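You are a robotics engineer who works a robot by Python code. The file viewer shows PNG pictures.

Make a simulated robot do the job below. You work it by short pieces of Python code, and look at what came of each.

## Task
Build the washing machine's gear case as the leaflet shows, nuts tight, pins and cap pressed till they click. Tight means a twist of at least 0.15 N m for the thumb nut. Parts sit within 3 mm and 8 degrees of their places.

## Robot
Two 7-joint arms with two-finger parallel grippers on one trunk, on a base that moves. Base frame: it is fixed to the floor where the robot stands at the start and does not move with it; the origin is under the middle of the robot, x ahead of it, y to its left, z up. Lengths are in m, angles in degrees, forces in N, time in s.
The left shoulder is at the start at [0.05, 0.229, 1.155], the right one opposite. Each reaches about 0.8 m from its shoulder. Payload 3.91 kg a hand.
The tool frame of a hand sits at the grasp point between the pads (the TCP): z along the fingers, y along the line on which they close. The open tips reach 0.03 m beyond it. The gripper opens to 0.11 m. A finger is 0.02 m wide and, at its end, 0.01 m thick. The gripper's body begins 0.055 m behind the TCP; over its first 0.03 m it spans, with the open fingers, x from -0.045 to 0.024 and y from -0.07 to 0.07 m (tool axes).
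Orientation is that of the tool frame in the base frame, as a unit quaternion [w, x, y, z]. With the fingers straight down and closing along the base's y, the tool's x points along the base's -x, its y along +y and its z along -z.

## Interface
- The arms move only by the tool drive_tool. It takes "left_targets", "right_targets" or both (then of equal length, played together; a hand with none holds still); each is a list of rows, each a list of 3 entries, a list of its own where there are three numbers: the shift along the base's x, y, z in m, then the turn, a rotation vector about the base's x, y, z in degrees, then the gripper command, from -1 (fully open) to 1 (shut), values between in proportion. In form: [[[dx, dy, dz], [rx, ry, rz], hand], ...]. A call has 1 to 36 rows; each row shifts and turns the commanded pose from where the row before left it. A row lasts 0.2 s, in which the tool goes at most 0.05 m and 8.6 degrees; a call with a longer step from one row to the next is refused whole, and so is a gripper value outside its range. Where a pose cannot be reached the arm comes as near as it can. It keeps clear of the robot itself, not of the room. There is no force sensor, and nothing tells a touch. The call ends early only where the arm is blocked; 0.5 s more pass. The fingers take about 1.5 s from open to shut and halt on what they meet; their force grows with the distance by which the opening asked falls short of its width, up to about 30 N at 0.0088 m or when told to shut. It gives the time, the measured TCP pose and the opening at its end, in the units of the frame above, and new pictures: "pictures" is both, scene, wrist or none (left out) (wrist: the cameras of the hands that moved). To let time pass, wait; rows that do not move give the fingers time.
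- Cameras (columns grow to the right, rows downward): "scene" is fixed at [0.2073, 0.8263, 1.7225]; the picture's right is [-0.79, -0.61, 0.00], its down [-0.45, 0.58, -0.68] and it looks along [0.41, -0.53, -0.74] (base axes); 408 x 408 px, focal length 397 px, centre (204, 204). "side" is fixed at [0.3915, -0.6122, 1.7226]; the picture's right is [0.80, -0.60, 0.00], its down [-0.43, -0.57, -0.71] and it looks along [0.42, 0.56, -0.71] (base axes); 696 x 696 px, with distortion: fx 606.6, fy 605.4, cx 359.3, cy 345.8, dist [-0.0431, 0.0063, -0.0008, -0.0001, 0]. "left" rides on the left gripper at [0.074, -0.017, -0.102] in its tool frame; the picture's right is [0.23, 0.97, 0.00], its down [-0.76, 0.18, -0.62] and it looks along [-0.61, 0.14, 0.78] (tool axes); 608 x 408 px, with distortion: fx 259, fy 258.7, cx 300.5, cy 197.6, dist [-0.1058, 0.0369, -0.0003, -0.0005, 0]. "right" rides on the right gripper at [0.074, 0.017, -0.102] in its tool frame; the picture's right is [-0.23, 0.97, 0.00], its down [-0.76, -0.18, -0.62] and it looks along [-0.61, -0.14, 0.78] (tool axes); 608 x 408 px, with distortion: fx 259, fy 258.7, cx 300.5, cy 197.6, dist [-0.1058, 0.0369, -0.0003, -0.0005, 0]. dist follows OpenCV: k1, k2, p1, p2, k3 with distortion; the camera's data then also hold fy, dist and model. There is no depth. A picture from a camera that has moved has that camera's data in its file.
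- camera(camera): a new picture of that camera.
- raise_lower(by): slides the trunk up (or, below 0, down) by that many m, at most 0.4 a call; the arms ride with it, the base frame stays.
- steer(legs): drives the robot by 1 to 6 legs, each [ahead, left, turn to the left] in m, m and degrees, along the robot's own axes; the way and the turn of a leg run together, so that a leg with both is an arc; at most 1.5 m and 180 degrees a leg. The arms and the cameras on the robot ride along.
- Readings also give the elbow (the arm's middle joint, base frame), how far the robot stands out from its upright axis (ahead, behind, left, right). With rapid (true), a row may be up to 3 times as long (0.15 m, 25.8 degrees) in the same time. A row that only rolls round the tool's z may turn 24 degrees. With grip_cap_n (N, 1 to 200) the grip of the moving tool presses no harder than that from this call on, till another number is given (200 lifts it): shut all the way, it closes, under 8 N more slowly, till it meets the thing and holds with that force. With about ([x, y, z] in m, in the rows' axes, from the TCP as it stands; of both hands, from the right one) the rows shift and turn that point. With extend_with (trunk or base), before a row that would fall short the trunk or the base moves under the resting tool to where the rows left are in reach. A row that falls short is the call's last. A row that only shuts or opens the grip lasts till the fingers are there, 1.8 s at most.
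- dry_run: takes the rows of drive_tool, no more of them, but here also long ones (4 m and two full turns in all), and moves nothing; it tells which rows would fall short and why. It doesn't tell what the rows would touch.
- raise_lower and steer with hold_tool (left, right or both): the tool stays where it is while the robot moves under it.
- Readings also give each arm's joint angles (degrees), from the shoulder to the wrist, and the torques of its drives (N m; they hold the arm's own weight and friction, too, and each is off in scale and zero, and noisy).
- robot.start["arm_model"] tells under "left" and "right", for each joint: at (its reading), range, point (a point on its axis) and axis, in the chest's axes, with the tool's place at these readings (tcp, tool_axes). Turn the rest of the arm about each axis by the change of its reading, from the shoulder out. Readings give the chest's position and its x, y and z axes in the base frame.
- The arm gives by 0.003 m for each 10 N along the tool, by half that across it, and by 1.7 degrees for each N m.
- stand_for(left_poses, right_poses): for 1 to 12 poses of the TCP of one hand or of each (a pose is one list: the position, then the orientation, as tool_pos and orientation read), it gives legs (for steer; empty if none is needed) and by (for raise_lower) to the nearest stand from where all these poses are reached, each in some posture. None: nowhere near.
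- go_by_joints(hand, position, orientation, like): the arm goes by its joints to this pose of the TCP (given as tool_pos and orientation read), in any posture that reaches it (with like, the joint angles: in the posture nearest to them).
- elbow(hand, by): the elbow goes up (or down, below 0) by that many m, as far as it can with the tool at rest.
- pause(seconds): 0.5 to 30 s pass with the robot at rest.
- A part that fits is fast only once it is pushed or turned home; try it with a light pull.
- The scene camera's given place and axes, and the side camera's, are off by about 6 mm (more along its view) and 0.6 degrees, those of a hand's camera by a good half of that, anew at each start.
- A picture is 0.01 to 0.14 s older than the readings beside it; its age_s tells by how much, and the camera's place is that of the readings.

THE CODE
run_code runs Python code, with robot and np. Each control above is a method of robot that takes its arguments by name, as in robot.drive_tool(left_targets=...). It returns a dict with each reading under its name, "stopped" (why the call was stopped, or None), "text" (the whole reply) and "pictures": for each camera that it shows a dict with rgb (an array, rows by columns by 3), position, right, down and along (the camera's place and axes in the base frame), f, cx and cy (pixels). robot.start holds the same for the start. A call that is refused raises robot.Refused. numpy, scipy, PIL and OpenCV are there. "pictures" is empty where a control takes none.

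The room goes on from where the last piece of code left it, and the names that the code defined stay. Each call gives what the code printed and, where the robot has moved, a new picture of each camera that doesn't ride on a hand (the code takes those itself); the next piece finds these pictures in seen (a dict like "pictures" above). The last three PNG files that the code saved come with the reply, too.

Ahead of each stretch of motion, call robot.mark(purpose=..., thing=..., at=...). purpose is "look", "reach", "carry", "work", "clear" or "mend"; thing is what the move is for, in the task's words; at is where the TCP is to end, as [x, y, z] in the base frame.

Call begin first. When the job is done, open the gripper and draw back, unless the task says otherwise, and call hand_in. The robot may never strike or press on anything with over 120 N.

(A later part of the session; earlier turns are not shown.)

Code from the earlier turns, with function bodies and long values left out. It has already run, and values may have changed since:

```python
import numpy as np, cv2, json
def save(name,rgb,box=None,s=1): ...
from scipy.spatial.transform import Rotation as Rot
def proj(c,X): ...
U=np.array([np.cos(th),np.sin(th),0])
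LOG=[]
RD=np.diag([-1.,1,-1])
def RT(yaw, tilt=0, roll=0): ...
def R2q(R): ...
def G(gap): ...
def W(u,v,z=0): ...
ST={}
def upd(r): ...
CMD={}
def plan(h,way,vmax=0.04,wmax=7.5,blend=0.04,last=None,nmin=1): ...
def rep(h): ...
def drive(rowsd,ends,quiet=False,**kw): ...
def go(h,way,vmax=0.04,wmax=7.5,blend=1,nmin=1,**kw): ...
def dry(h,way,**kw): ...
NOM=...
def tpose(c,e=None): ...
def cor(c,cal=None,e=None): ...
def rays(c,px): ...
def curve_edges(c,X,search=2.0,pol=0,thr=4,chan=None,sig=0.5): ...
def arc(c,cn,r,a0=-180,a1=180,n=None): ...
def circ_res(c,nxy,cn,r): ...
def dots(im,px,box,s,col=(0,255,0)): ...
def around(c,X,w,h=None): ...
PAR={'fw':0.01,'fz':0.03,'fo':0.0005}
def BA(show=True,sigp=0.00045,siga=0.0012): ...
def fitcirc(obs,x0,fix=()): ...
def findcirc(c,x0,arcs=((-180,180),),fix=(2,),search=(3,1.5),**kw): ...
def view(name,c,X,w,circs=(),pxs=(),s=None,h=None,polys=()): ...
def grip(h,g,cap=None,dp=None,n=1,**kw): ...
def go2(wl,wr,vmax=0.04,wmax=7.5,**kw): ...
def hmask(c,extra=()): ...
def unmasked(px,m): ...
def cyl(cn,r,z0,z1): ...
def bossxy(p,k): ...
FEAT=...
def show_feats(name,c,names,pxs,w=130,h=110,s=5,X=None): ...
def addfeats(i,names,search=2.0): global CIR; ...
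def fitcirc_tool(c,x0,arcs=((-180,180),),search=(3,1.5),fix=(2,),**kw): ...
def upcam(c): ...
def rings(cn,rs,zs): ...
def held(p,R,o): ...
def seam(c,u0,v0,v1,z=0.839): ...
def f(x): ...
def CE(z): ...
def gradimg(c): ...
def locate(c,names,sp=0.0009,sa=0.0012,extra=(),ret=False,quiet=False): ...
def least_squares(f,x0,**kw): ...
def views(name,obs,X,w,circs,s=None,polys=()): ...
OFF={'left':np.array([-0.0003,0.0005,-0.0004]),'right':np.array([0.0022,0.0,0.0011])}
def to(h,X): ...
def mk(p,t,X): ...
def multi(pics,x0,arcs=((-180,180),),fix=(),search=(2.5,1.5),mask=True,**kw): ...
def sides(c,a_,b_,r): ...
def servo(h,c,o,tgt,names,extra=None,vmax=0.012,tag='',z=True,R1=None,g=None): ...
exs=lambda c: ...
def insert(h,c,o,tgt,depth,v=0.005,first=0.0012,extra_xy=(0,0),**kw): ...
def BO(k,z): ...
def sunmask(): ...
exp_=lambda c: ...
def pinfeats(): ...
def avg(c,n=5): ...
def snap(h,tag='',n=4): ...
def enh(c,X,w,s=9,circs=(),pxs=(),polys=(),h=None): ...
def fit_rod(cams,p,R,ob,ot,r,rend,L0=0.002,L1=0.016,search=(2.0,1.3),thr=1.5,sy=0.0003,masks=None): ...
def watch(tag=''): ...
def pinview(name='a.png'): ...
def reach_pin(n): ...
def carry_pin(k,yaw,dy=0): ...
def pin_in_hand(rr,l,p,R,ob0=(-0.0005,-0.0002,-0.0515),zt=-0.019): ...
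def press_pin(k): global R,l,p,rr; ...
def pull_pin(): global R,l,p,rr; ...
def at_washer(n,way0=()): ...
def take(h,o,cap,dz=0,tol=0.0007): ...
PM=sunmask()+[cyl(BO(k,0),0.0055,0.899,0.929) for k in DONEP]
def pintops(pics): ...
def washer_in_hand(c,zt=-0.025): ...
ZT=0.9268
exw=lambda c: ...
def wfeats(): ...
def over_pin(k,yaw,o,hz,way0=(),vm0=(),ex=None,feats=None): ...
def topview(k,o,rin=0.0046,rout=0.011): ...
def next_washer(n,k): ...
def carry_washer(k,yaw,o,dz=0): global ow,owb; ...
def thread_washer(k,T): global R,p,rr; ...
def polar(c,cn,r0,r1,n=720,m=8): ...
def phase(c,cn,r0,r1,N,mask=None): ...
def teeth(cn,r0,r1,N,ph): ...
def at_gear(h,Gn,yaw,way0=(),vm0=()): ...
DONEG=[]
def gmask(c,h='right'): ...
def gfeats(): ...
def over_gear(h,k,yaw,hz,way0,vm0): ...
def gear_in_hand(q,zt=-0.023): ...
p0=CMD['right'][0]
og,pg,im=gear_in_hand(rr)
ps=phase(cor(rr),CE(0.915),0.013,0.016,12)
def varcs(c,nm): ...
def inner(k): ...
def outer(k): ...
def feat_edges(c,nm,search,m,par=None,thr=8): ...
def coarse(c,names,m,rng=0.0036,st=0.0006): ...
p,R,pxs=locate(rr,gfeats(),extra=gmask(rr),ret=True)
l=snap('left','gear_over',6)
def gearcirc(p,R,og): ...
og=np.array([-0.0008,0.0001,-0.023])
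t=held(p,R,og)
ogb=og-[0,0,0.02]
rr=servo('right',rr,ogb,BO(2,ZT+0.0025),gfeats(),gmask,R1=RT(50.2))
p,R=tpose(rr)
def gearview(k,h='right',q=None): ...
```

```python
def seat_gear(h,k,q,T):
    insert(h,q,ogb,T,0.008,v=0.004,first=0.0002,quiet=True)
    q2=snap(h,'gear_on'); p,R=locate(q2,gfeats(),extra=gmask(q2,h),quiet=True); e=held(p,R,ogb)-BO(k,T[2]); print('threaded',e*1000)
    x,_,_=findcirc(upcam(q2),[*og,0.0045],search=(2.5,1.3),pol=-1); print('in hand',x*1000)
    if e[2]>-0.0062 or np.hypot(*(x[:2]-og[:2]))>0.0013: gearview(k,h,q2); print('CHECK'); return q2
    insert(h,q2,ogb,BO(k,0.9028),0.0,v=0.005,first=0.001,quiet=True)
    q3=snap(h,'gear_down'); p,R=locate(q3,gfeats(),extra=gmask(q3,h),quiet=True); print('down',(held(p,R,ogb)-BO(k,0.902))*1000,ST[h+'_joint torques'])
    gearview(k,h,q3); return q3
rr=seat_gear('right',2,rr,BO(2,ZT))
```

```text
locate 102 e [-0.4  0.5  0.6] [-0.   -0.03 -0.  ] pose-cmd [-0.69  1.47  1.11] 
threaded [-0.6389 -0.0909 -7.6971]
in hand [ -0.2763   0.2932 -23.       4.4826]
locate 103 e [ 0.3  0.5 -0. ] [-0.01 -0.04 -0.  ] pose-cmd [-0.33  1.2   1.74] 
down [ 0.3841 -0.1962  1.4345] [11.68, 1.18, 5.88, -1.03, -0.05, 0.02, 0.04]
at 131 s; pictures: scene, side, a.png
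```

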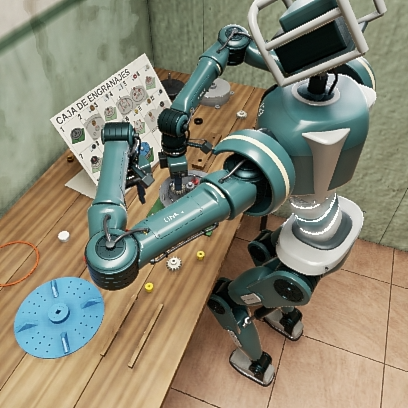

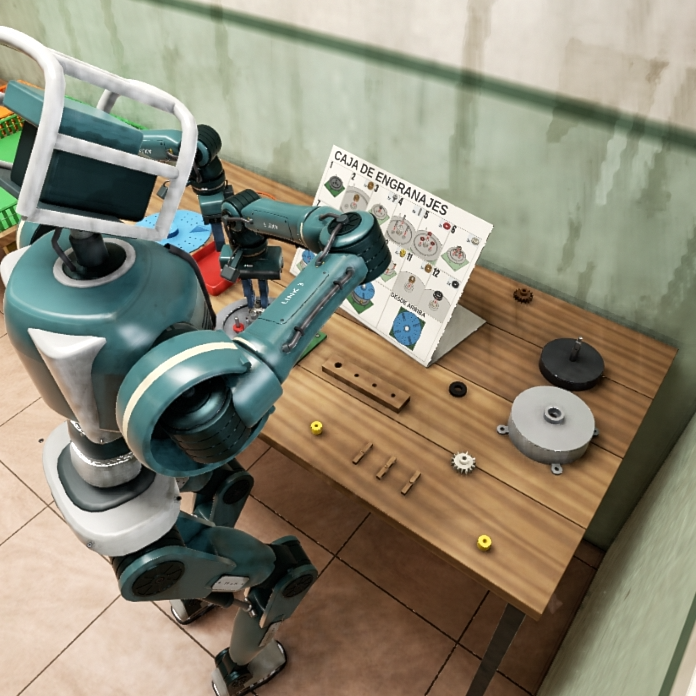

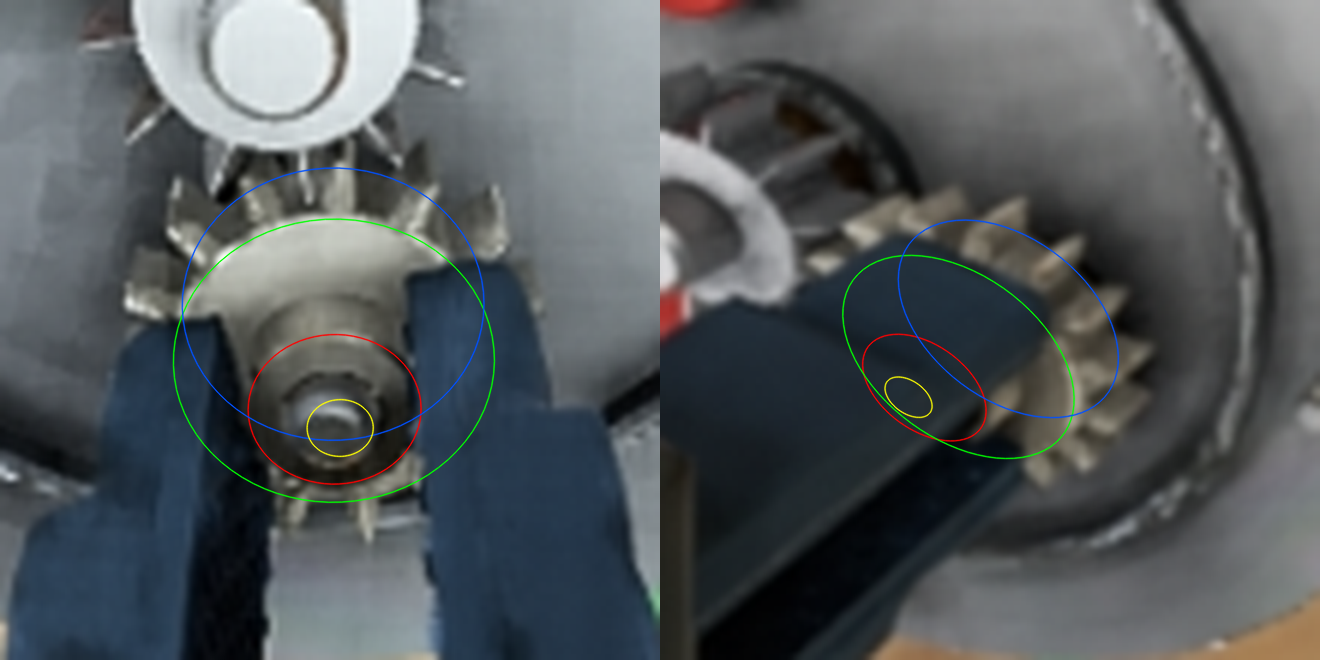

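```python
mk('clear','planet gear',CMD['right'][0]+[0,0,0.025])
grip('right',G(0.025),quiet=True); DONEG.append(2)
p0=CMD['right'][0]; OFF['right']=np.array([0.0,0.001,0.0012]); Gn=np.array([0.8822,-0.2512,0.86])
rr,o=at_gear('right',Gn,5,[(p0+[0,0,0.025],None,None),(to('right',[*(0.5*p0[:2]+0.5*Gn[:2]),0.985]),RT(28),G(0.034)),(to('right',[*Gn[:2],0.93]),RT(5),None)],[0.02,0.045,0.04])
l=watch(); save('b.png',view(None,cor(l),CE(0.91),70,[[*BO(2,0.914),0.0155],[*BO(2,0.922),0.008]]+[[*BO(j,ZT),0.003] for j in(1,2,3)],s=7))
```

```text
right t=135.3 pos [ 0.881  -0.2526  0.8815] uv [ 0.7747 -0.4897] err_mm [-1.2 -0.4 -0.3] rot_err [ 0.   -0.11 -0.07] yaw 4.9 gap 0.0329 q [104.5, 64.8, -123.4, 107.6, -90.1, 68.9, -143.9] stop None
[ 0.8804 -0.2531  0.86    0.0045] 0.45352833209735893 [ 0.8801 -0.2529  0.852   0.0084] 0.08426661595654465 in tool [ -0.9654  -0.7029 -21.345 ] phase (np.float64(2.304003474891385), np.float64(0.5682377734781253))
at 135 s; pictures: scene, side, a.png, b.png
```

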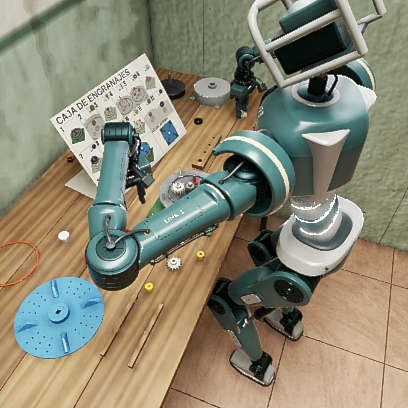

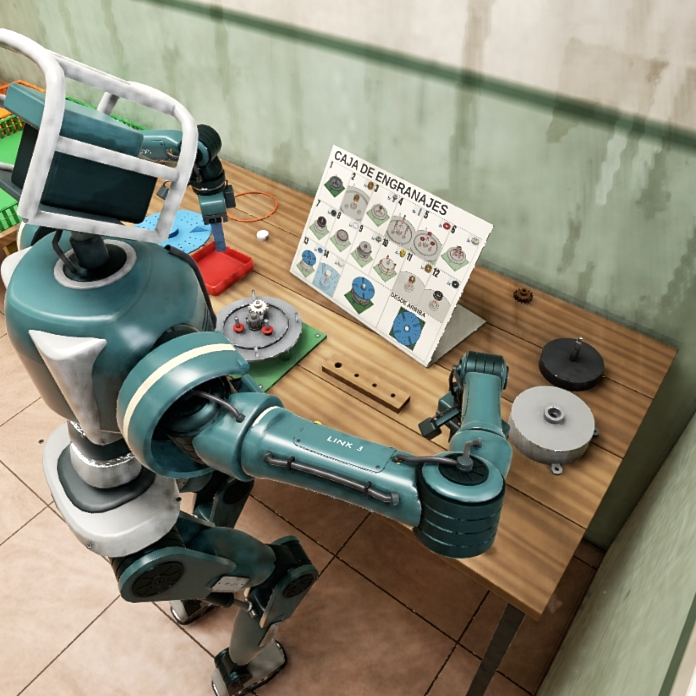

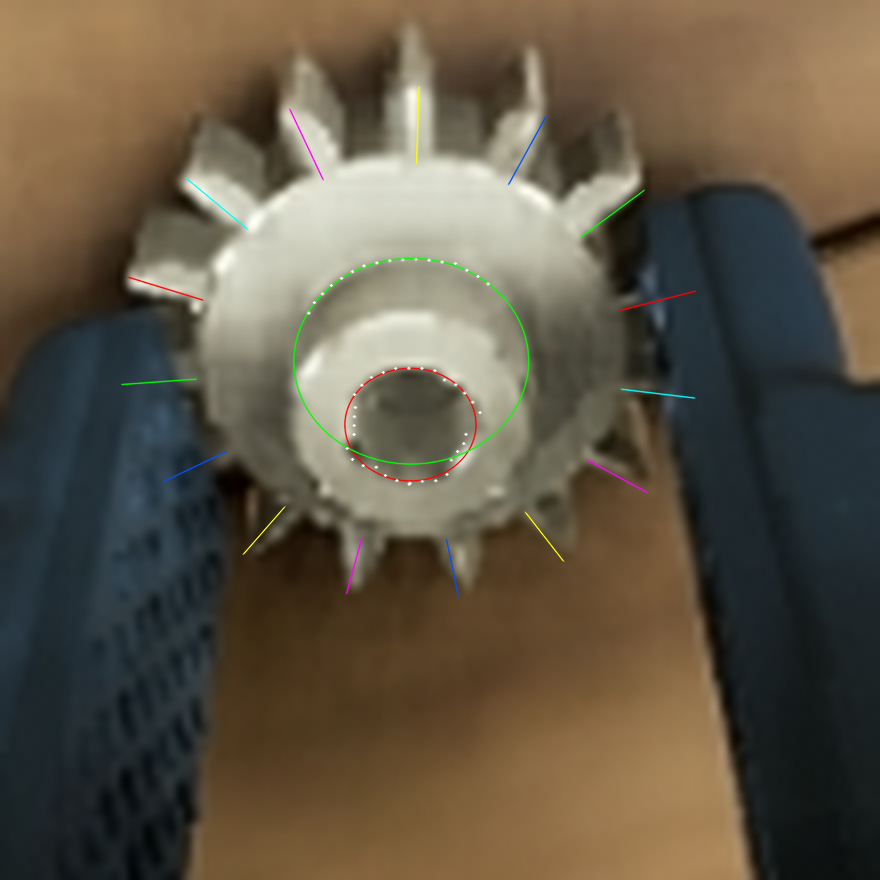

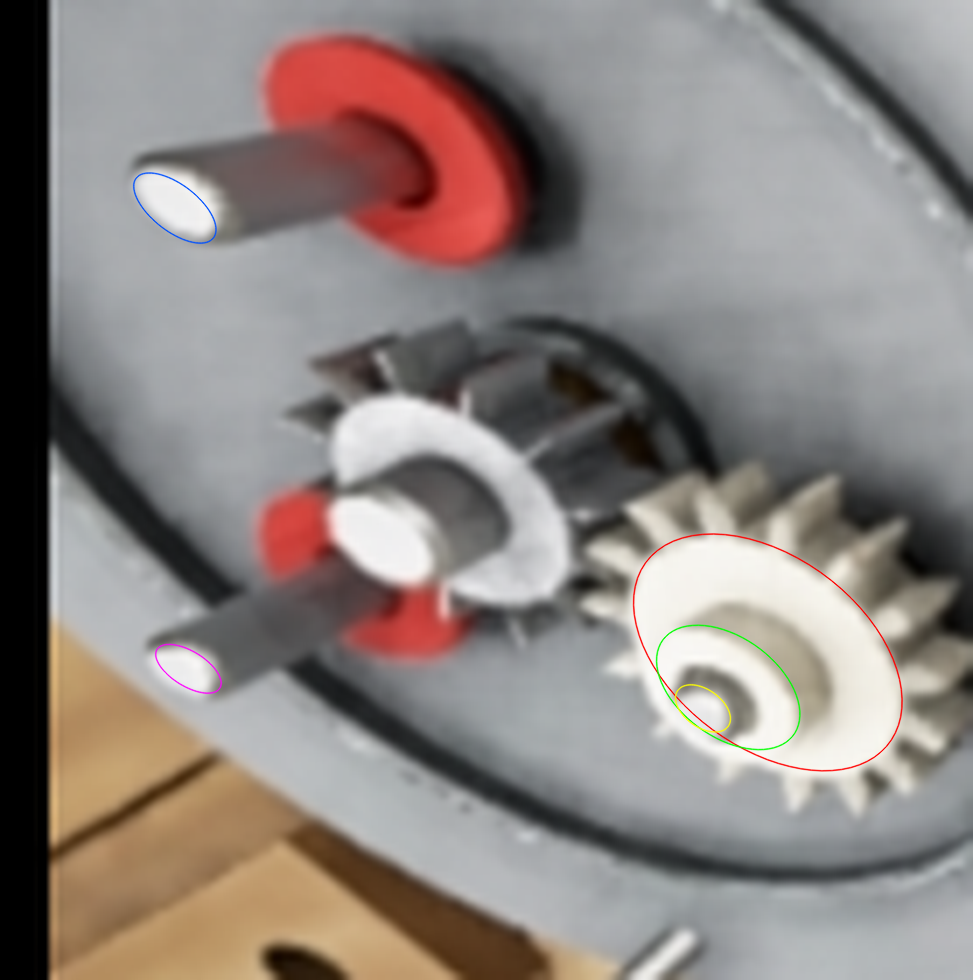

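```python
IGB=rr['i']
take('right',[-0.001,-0.0007],15,dz=0.0014)
mk('carry','planet gear',BO(3,0.945)); p0=CMD['right'][0]; OFF['right']=np.array([-0.0005,0.0018,0.0008])
rr,p,R=over_gear('right',3,74.8,0.008,[(p0+[0,0,0.02],None,None),(p0+[-0.01,0.04,0.1],RT(12),None),(np.r_[0.3*p0[:2]+0.7*BO(3,0)[:2],1.0],RT(55),None)],[0.015,0.04,0.045])
og,pg,im=gear_in_hand(rr)
ps=phase(cor(rr),CE(0.915),0.013,0.016,12,hmask(rr,gmask(rr)[-2:])); print(ps)
l=watch(); og=np.array([og[0]-0.0003,0.0001,-0.023]); ogb=og-[0,0,0.02]; t=held(p,R,og); print('off',(held(p,R,ogb)-BO(3,ZT))*1000)
save('a.png',np.hstack([im,view(None,cor(l),t-[0,0,0.018],48,gearcirc(p,R,og)+[[*BO(3,ZT),0.003]],s=7,polys=teeth(CE(0.9145),0.012,0.017,12,13.8))]))
```

```text
right t=136.8 pos [ 0.881  -0.2537  0.8854] uv [ 0.7744 -0.4908] err_mm [-0.3 -0.7  2.2] rot_err [ 0.   -0.11 -0.07] yaw 4.9 gap 0.0158 q [104.8, 65.1, -123.2, 107.8, -90.1, 69.3, -143.9] stop None
right t=140.3 pos [0.7599 0.1762 0.9795] uv [ 0.7788 -0.0442] err_mm [0.4 0.5 2.5] rot_err [ 0.14 -0.18 -0.17] yaw 74.6 gap 0.0157 q [107.4, -3.3, -101.2, 103.7, -75.6, 74.4, -151.4] stop None
locate 107 e [ 0.   0.2 -0.6] [-0.   -0.02 -0.  ] pose-cmd [0.52 1.58 1.87] rim:267/0.08 lip_i:82/-0.08 lip_o:71/-0.03
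gear [ -0.924   -0.2654 -23.       4.4738] 0.5631756505684573 [ -1.5785   0.2628 -31.      15.5   ] 0.3035891553418801 phase in hand (np.float64(-3.7448459830615195), np.float64(0.5459976763345699))
(np.float64(0.0), np.float64(0.0))
off [ 0.7386 -1.2873  9.0703]
at 140 s; pictures: scene, side, a.png
```

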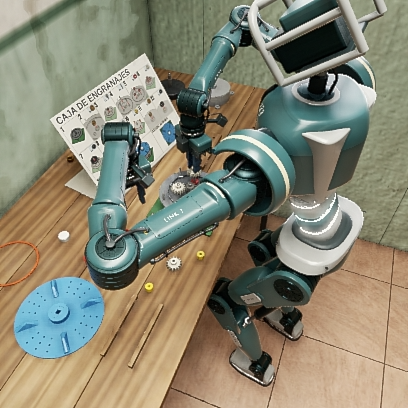

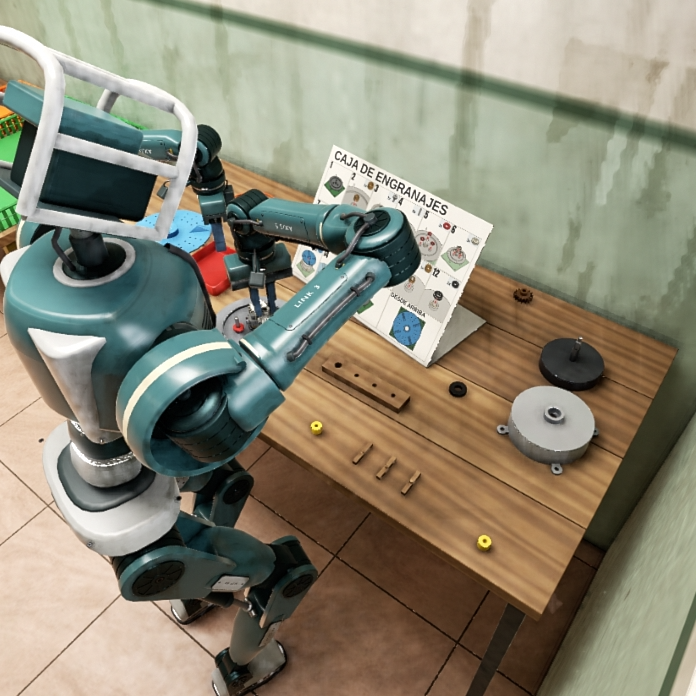

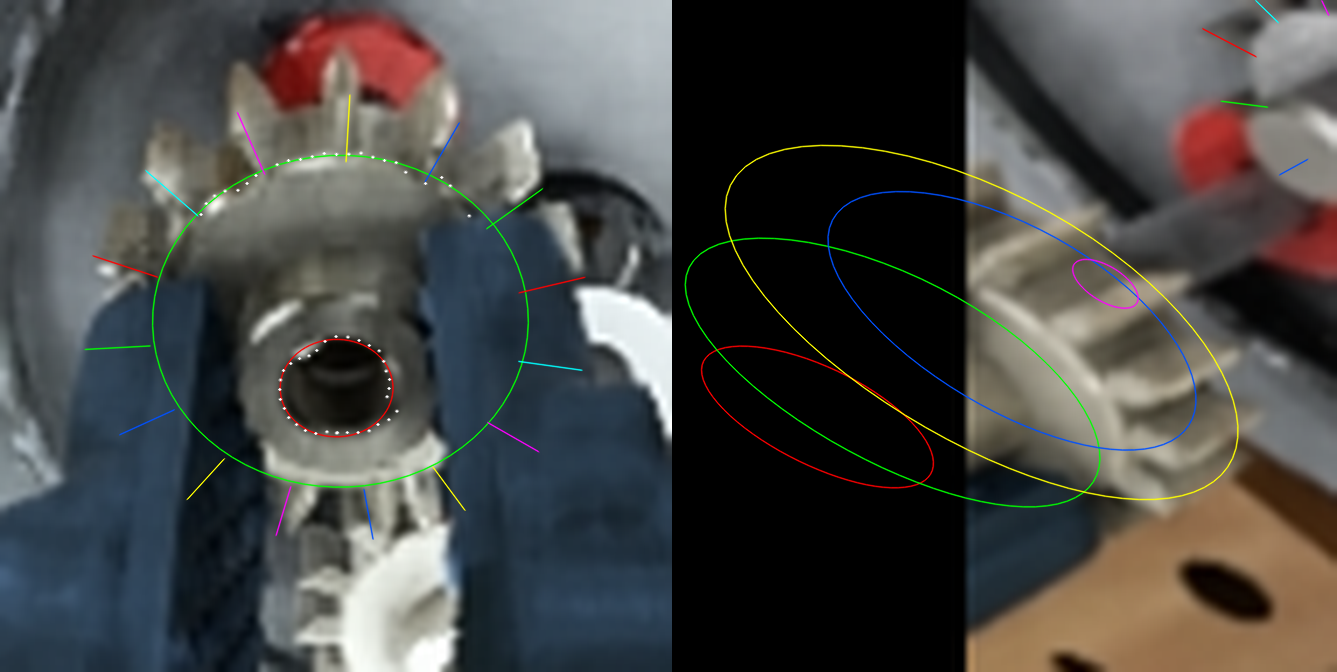

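```python
def stereo_gear(q,w,p,R,og):
    obs=[]
    for c in(cor(q),cor(w)):
        x=np.array([*held(p,R,og-[0,0,0.008]),0.0155])
        for sr in(3.5,2,1.3):
            px=unmasked(curve_edges(c,arc(c,x[:3],0.0155,-60,60),sr,1,4),hmask(q) if c['i']==q['i'] else np.zeros((408,608),bool)); x,e=fitcirc([(c,px)],x,(2,3))
        obs.append((c,px))
    x,e=fitcirc(obs,x,(3,)); o=RD@R.T@(x[:3]-p); print('top face in tool',o*1000,e)
    views('a.png',obs,x[:3],45,[x],s=7); return o
locate(l,gfeats(),extra=gmask(l)); LW=l['i']
o=stereo_gear(rr,l,p,R,og)
```

```text
locate 108 e [ 0.   0.6 -0.2] [-0.05 -0.03 -0.  ] pose-cmd [1.9  1.16 0.39] rim:90/0.09 lip_i:55/-0.19 lip_o:89/-0.11
top face in tool [ -0.603    0.2398 -33.3559] 0.28354341508948794
at 140 s; pictures: a.png
```

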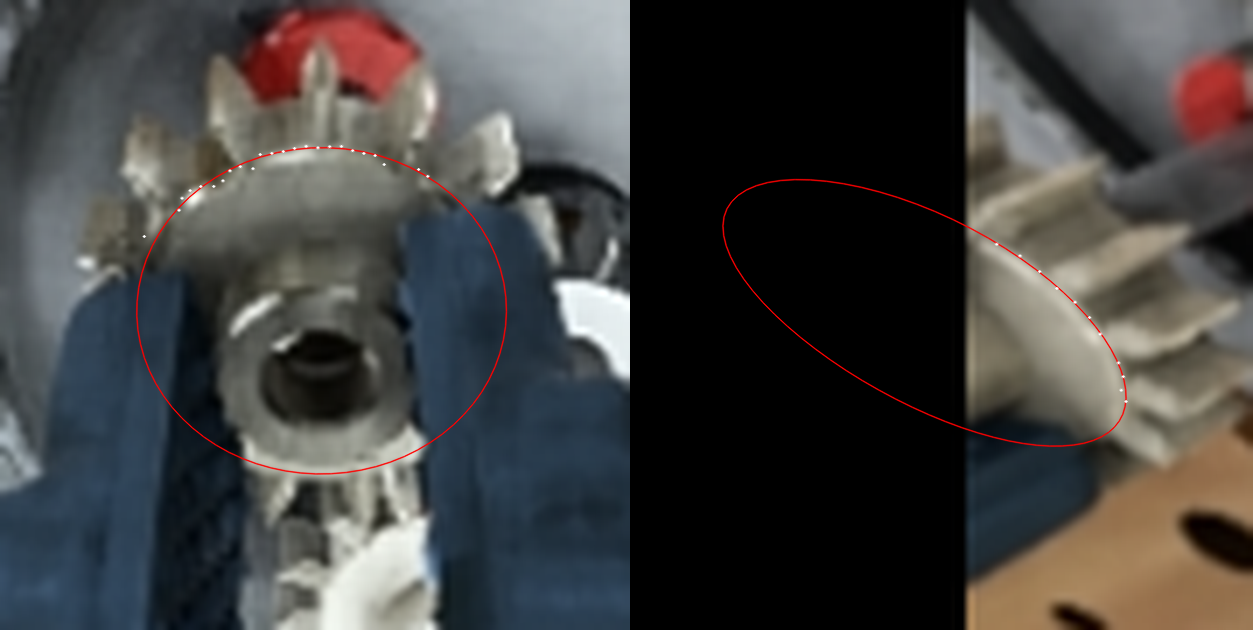

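```python
og=np.array([-0.0003,0.0,-0.0245]); ogb=og-[0,0,0.02]
T=BO(3,0.9265)+[-0.0001,0.0002,0]
rr=servo('right',rr,ogb,T+[0,0,0.0025],gfeats(),gmask,R1=RT(75.6))
rr=seat_gear('right',3,rr,T)
```

```text
locate 109 e [ 0.2 -0.3 -1. ] [ 0.01 -0.02 -0.  ] pose-cmd [0.02 2.51 2.28] 
  off mm [-0.54  0.92  0.41] gap 0.0157 t 141.0
locate 110 e [ 0.7  0.3 -1. ] [ 0.03 -0.03 -0.  ] pose-cmd [-0.45  1.37  1.18] 
threaded [-0.5984 -0.8816 -9.0944]
in hand [ -0.0531  -0.2327 -24.5      4.4863]
locate 111 e [ 0.2  0.5 -1. ] [ 0.05 -0.02 -0.  ] pose-cmd [-0.66  1.92  1.45] 
down [-0.1402  0.5459  1.0693] [11.39, 1.04, 6.21, -1.31, 0.06, 0.0, -0.02]
at 144 s; pictures: scene, side, a.png
```

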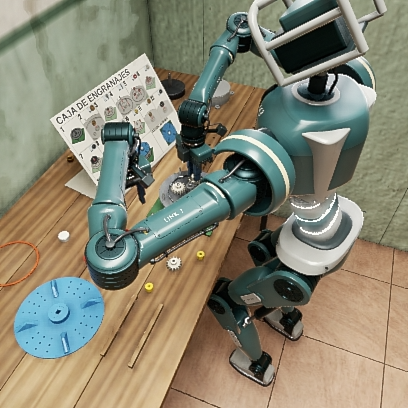

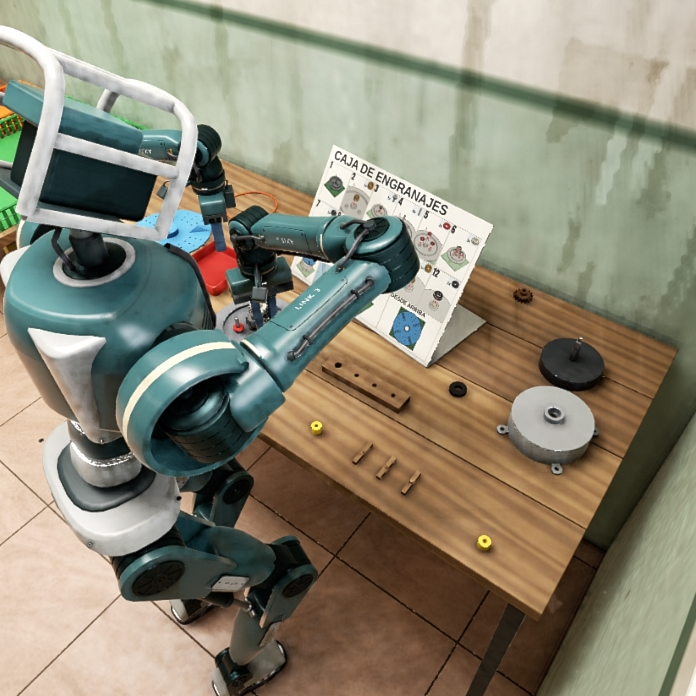

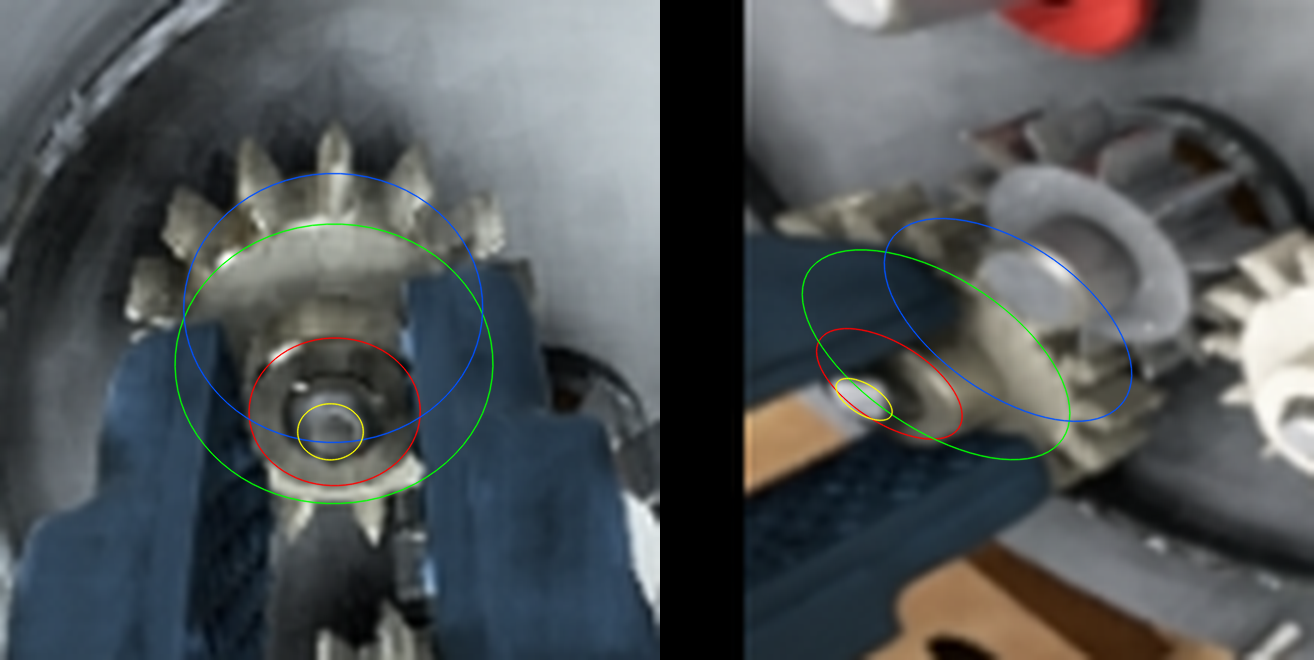

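```python
GC=np.array([0.6437,0.4086,0.86])
for yaw in(-30,0,30,-70):
    dry('left',[([*GC[:2],0.95],RT(yaw),None),([*GC[:2],0.883],None,None)])
print(robot.stand_for(left_poses=[[*GC[:2],0.883,*R2q(RT(0))],[*BO(1,0.945),*R2q(RT(-14))],[*W(1.095,0.35,0.872),*R2q(RT(0))]])['text'])
print(ST['trunk travel left (down, up)'],ST['chest position'])
```

```text
7 rows: left hand would fall short: row 3, 4, 5 (row 3: joint 4 at its end (1 is at the shoulder); short by 0.02 m and 1.0 degrees; the last pose is in reach with the trunk moved by 0.1 m; with extend_with the robot looks for a place from which the rows are in reach)
7 rows: left hand would fall short: row 3, 4, 5 (row 3: joint 4 at its end (1 is at the shoulder); short by 0.02 m and 3.0 degrees; the last pose is in reach with the trunk moved by 0.1 m; with extend_with the robot looks for a place from which the rows are in reach)
10 rows: left hand would fall short: row 4, 5, 6, 7, 8 (row 4: joint 4 at its end (1 is at the shoulder); short by 0.004 m and 1.0 degrees; the last pose is in reach with the trunk moved by 0.1 m; with extend_with the robot looks for a place from which the rows are in reach)
10 rows: left hand would fall short: row 4, 5, 6, 7, 8 (row 4: joint 4, 7 at its end (1 is at the shoulder); short by 0.005 m and 1.0 degrees; the last pose is in reach with the trunk moved by 0.1 m; with extend_with the robot looks for a place from which the rows are in reach)
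legs: [[-0.15, 0.3, 0.0], [0.0, 0.0, -30.0]]
by: 0.0
[-0.375, 0.128] [0.461, 0.0804, 1.1569]
at 144 s; pictures: scene, side
```

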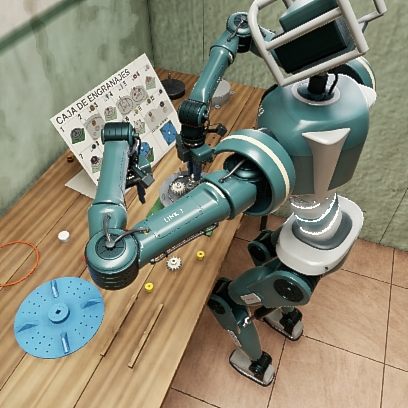

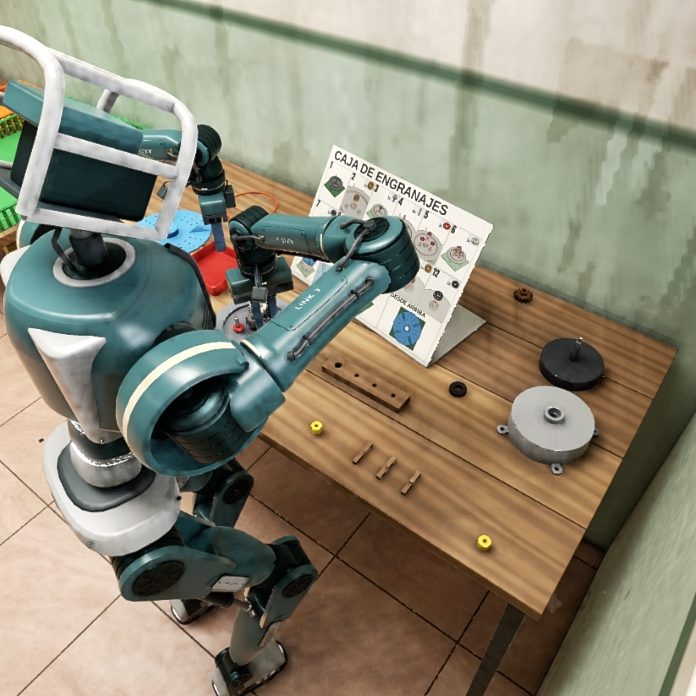

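```python
mk('clear','planet gear',CMD['right'][0]+[0,0,0.1])
grip('right',G(0.025),quiet=True); DONEG.append(3)
r=robot.raise_lower(by=0.1); upd(r); print(r['stopped'],r['chest position'],r['left_tool_pos'],r['right_tool_pos'])
for h in NOM: CMD[h][0]=CMD[h][0]+[0,0,0.1]; rep(h)
wl=[(W(0.80,0.21,0.97),RT(-10),G(0.034)),([*GC[:2],0.925],RT(0),None)]
dry('left',wl+[([*GC[:2],0.883],None,None)])
wr=[(W(0.82,-0.2,1.0),RT(50),G(0.03))]; dry('right',wr);
```

```text
None [0.4609, 0.0812, 1.2565] [0.7825, 0.3962, 1.1004] [0.7579, 0.1772, 1.0477]
left t=146.5 pos [0.7825 0.3962 1.1004] uv [0.8622 0.1607] err_mm [2.  1.3 0.4] rot_err [-0.09  0.13 -0.09] yaw -21.1 gap 0.0396 q [92.0, 81.4, -84.6, 131.5, -84.6, 95.4, -150.7] stop None
right t=146.5 pos [0.7579 0.1772 1.0477] uv [ 0.7772 -0.0426] err_mm [-1.6  1.   1.6] rot_err [ 0.07 -0.09 -0.23] yaw 75.4 gap 0.0252 q [104.7, -4.5, -104.7, 103.8, -79.1, 71.4, -150.9] stop None
9 rows: left hand would fall short: row 7 (row 7: joint 4 at its end (1 is at the shoulder); short by 0.012 m and 1.0 degrees; another posture of the arm reaches the last pose; with extend_with the robot looks for a place from which the rows are in reach)
6 rows: every row is in reach
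at 146 s; pictures: scene, side
```

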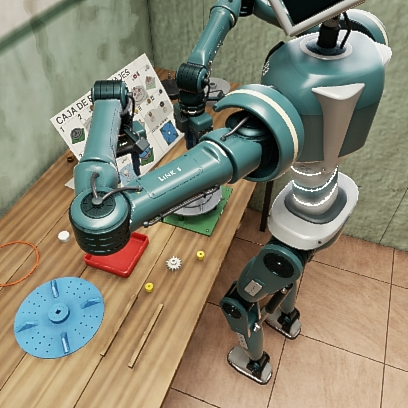

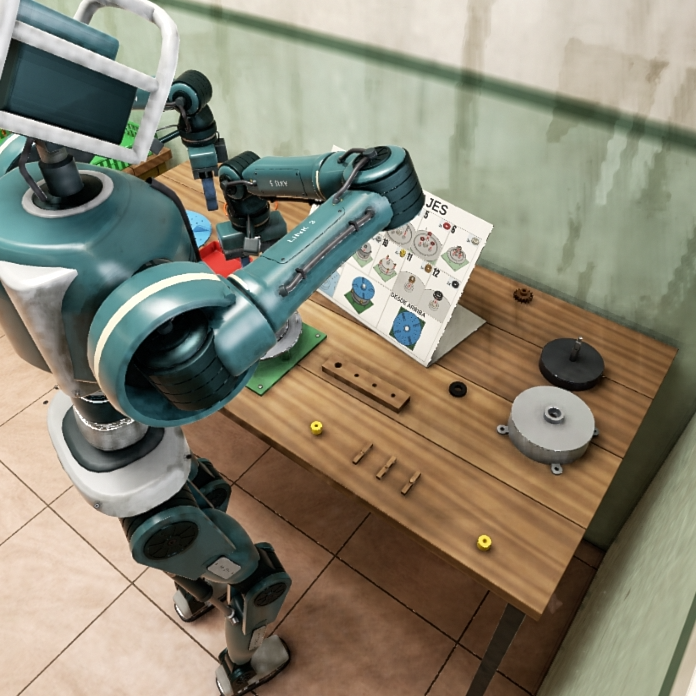

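```python
AM=robot.start['arm_model']
def FK(h,q,full=False):
    m=AM[h]; pts_=np.array(m['point']+[m['tcp']],float); ax=np.array(m['axis'],float); R=np.array(m['tool_axes'],float).T
    for j in range(7):
        Q=Rot.from_rotvec(ax[j]/np.linalg.norm(ax[j])*np.radians(q[j]-m['at'][j])).as_matrix()
        pts_[j+1:]=(pts_[j+1:]-pts_[j])@Q.T+pts_[j]; ax[j+1:]=ax[j+1:]@Q.T; R=Q@R
    return (pts_,R) if full else (pts_[-1],R)
def chest(): return np.array(ST['chest position']),np.array(ST['chest axes']).T
for h in NOM:
    pp,R=FK(h,ST[h+'_joint angles']); cp,cR=chest(); print(h,cp+cR@pp,ST[h+'_tool_pos'])
for q4 in(2,20,30,140,144):
    q=list(ST['left_joint angles']); q[3]=q4; P_,_=FK('left',q,True); print(q4,np.linalg.norm(P_[5]-P_[1]))
for z in(0.883,0.9,0.92): print(z,np.linalg.norm(np.array([*GC[:2],z+0.19])-(cp+[0.05,0.229,0])))
wl=[(W(0.82,0.21,0.935),RT(-10),G(0.034)),(np.r_[GC[:2]+0.02*U[:2],0.902],RT(0),None),([*GC[:2],0.897],None,None)]
dry('left',wl+[([*GC[:2],0.883],None,None)],vmax=[0.04,0.03,0.015,0.009]);
```

```text
left [0.7818 0.3961 1.1002] [0.7825, 0.3962, 1.1004]
right [0.7572 0.1777 1.048 ] [0.7579, 0.1772, 1.0477]
2 0.6106019447557705
20 0.6076782396779675
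30 0.5995704445512043
140 0.24640021344619972
144 0.22674329513964636
0.883 0.2469628514574611
0.9 0.23460743807475493
0.92 0.22086341933421197
12 rows: every row is in reach
at 146 s; pictures: scene, side
```

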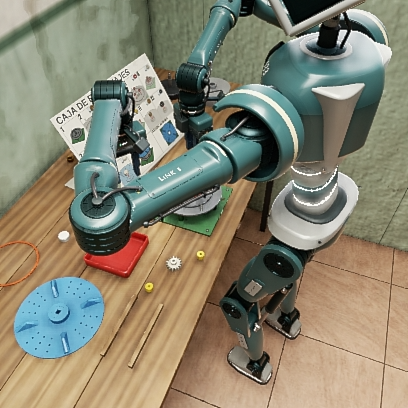

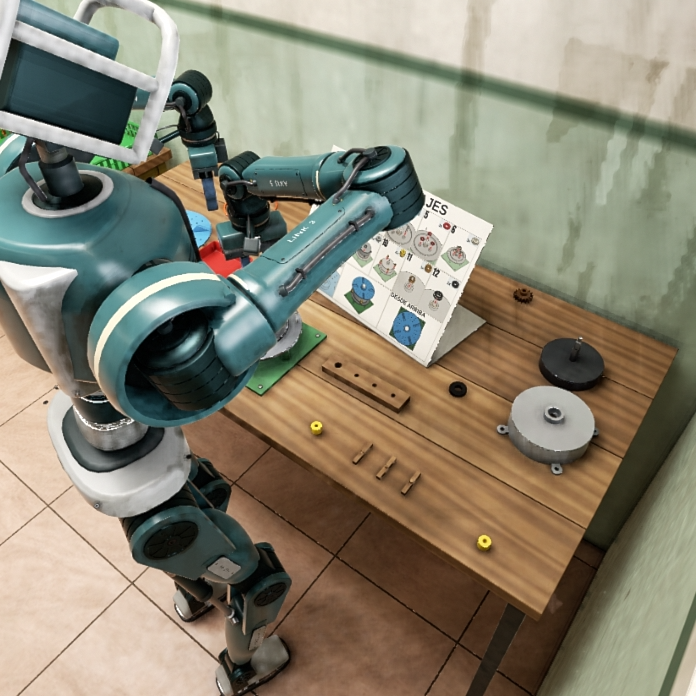

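```python
def go2(wl,wr,vl=0.04,vr=0.04,wmax=7.5,**kw):
    a_,ea=plan('left',wl,vl,wmax); b_,eb=plan('right',wr,vr,wmax)
    return drive({'left':a_,'right':b_},{'left':ea,'right':eb},**kw)
OFF['left']=np.array([0.0005,0.0007,0.0])
X=[*GC[:2],0.8835]; mk('reach','planet gear',X)
wl=[(W(0.82,0.21,0.935),RT(-10),G(0.034)),(to('left',np.r_[GC[:2]+0.02*U[:2],0.903]),RT(0),None),(to('left',[*GC[:2],0.899]),None,None),(to('left',X),None,None)]
go2(wl,wr,vl=[0.04,0.03,0.013,0.008])
def gear_look(h,Gn):
    q=snap(h,'gear_at'); c=cor(q); p,R=tpose(q)
    x,e,px=findcirc(c,[*Gn[:2],0.86,0.0043],search=(5,2.5,1.3),pol=-1)
    g,e2,px2=findcirc(c,[*x[:2],0.852,0.008],arcs=[(-70,70)],search=(1.5,1.2),pol=-1); o=RD@R.T@(x[:3]-p)
    ph=phase(c,[*x[:2],0.8515],0.0168,0.0198,15,hmask(q)); print(x,e,g,e2,'in tool',o*1000,'phase',ph)
    view('a.png',c,Gn,55,[x,g],[px,px2],polys=teeth([*x[:2],0.8515],0.0155,0.021,15,ph[0])); return q,o
l,o=gear_look('left',GC)
def gmask0(): return PM+[cyl(BO(k,0),0.012,0.898,0.903) for k in(1,2,3)]+[cyl(BO(k,0),0.022,0.901,0.915) for k in DONEG]
rr=snap('right','watch',6); locate(rr,gfeats(),extra=gmask0()); RW=rr['i']
def rwatch(tag=''):
    q=snap('right',tag); q['T']=LOG[RW]['T']; q['e']=LOG[RW]['e']; return q
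ps=phase(cor(rr),CE(0.9145),0.013,0.016,12); print(ps)
save('b.png',view(None,cor(rr),CE(0.91),85,[[*BO(k,0.914),0.0155] for k in(2,3)]+[[*BO(j,ZT),0.003] for j in(1,2,3)],s=7,polys=teeth(CE(0.9145),0.012,0.017,12,13.8)))
```

```text
left t=149.4 pos [0.6464 0.4106 0.8848] uv [0.7357 0.2127] err_mm [3.2 2.7 1.3] rot_err [-0.11  0.11 -0.23] yaw -0.2 gap 0.0343 q [57.4, 92.0, -110.4, 139.9, -134.9, 57.9, -119.1] stop None
right t=149.4 pos [0.8433 0.039  1.0037] uv [ 0.8203 -0.1993] err_mm [0.1 0.8 3.7] rot_err [0.21 0.1  0.05] yaw 50.1 gap 0.0289 q [102.8, 19.6, -115.7, 109.5, -85.0, 65.9, -144.0] stop None
[0.6431 0.4085 0.86   0.0042] 0.43732188323683824 [0.6435 0.4085 0.852  0.0089] 0.151391496559516 in tool [ -2.3886  -1.5127 -25.1862] phase (np.float64(0.4728524443231956), np.float64(0.5868251099733491))
locate 114 e [-0.3 -0.1 -1.3] [0.04 0.03 0.01] pose-cmd [-0.73  0.76  2.2 ] rim:91/-0.05 lip_i:64/-0.13 lip_o:85/-0.13
(np.float64(-11.227030433724472), np.float64(0.3239948193827493))
at 149 s; pictures: scene, side, a.png, b.png
```

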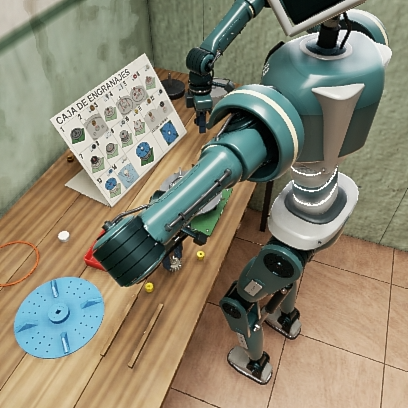

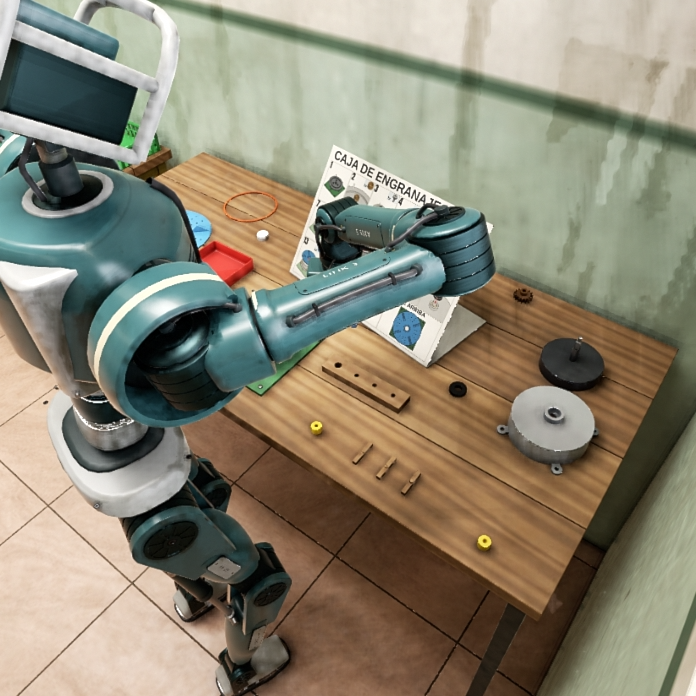

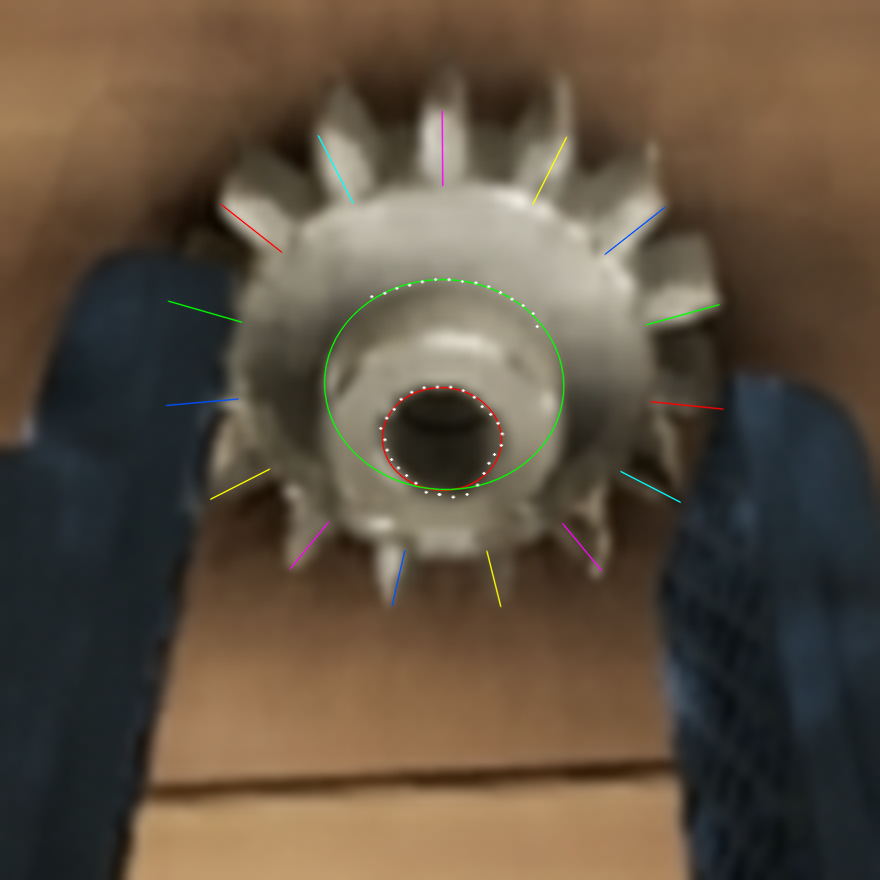

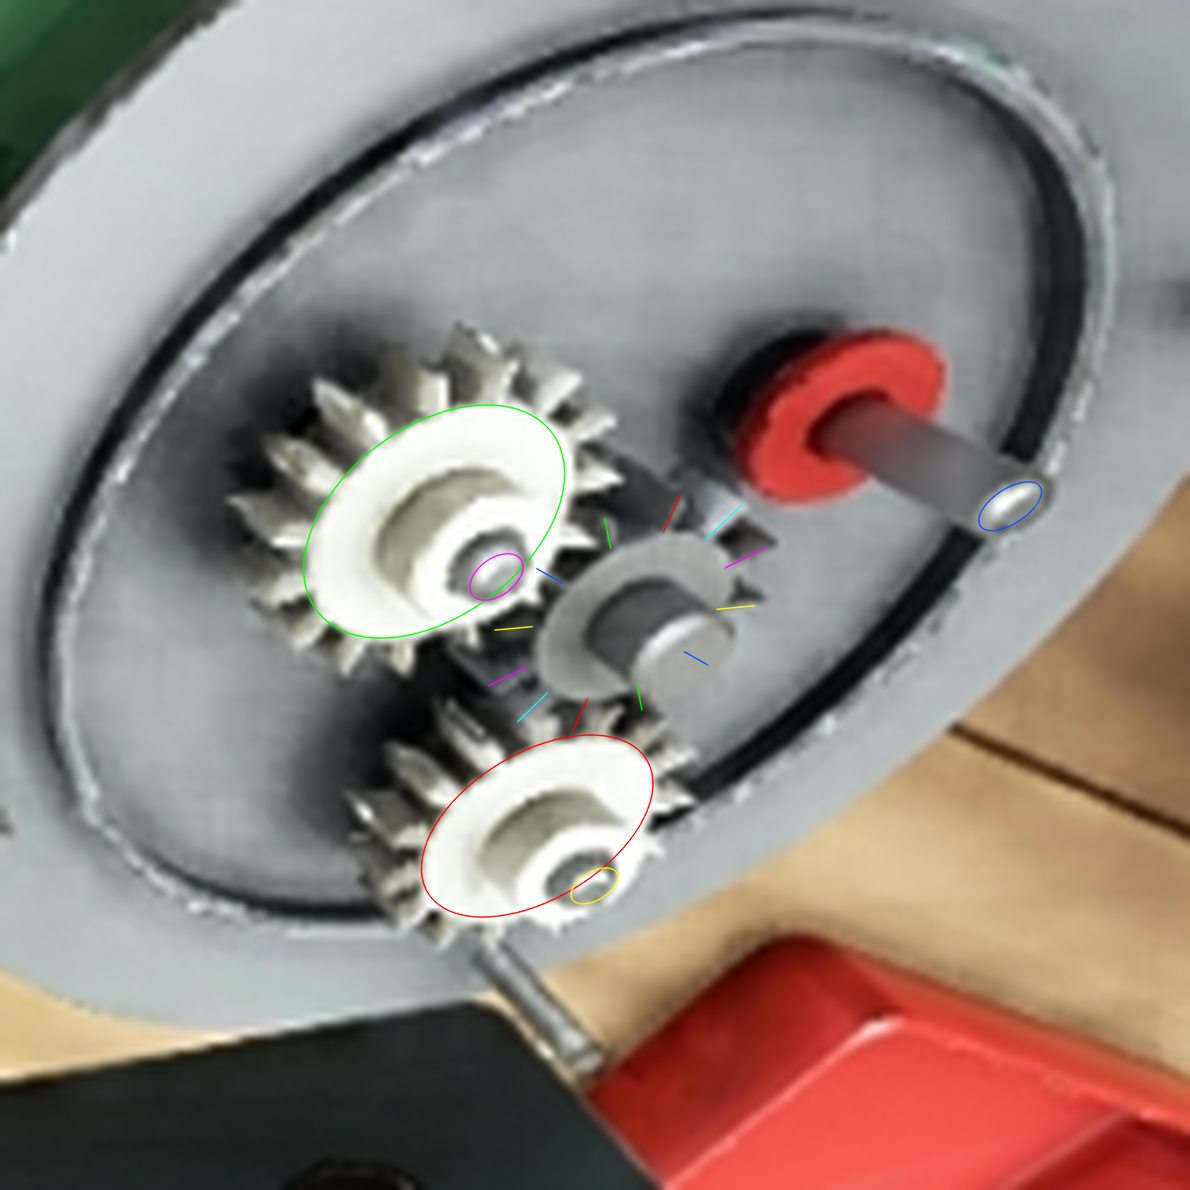

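```python
take('left',[-0.0022,-0.0015],15,dz=-0.0012)
p0=CMD['left'][0]; OFF['left']=np.array([0.001,0.001,0.0003])
w0=[(p0+[0.002,0,0.015],None,None),(np.array([0.705,0.41,0.945]),None,None),(np.array([0.745,0.335,0.988]),RT(-12),None)]
r=dry('left',w0+[(BO(1,0.99),RT(-24),None),(BO(1,0.978),None,None),(BO(1,0.945),None,None)],vmax=[0.01,0.035,0.04,0.04,0.012,0.012])
if 'every row' in r['text']:
    mk('carry','planet gear',BO(1,0.945))
    l,p,R=over_gear('left',1,-24,0.009,w0,[0.01,0.035,0.04])
    og,pg,im=gear_in_hand(l,-0.0238); save('b.png',im)
    rr=snap('right','',6); locate(rr,gfeats(),extra=gmask(rr,'left'),quiet=True); RW=rr['i']
    o=stereo_gear(l,rr,p,R,og)
```

```text
left t=150.8 pos [0.643  0.4075 0.8831] uv [0.7315 0.2107] err_mm [2.  1.1 0.8] rot_err [-0.11  0.11 -0.11] yaw -0.1 gap 0.0158 q [56.8, 91.6, -110.9, 140.2, -136.2, 57.8, -117.9] stop None
15 rows: every row is in reach
left t=153.6 pos [0.717  0.2198 0.9797] uv [0.7499 0.0097] err_mm [1.5 3.1 1.2] rot_err [ 0.    0.   -0.24] yaw -24.2 gap 0.0157 q [75.8, 45.5, -98.8, 140.9, -111.0, 86.1, -107.2] stop None
locate 115 e [ 1.2 -0.3 -0.5] [ 0.01 -0.    0.  ] pose-cmd [1.93 2.24 0.32] rim:227/0.14 lip_i:73/-0.38 lip_o:78/-0.02
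gear [  1.5171   0.1351 -23.8      4.2323] 0.6276496038123139 [  0.5307  -0.0685 -31.8     15.5   ] 0.35323476039209634 phase in hand (np.float64(0.1807268131222345), np.float64(0.6345139271246718))
locate 116 e [-0.4 -0.1 -1.4] [0.06 0.02 0.01] pose-cmd [-0.81  0.91  2.08] 
top face in tool [  0.9938   1.0906 -33.4567] 0.6732591067813868
at 154 s; pictures: scene, side, b.png, a.png
```

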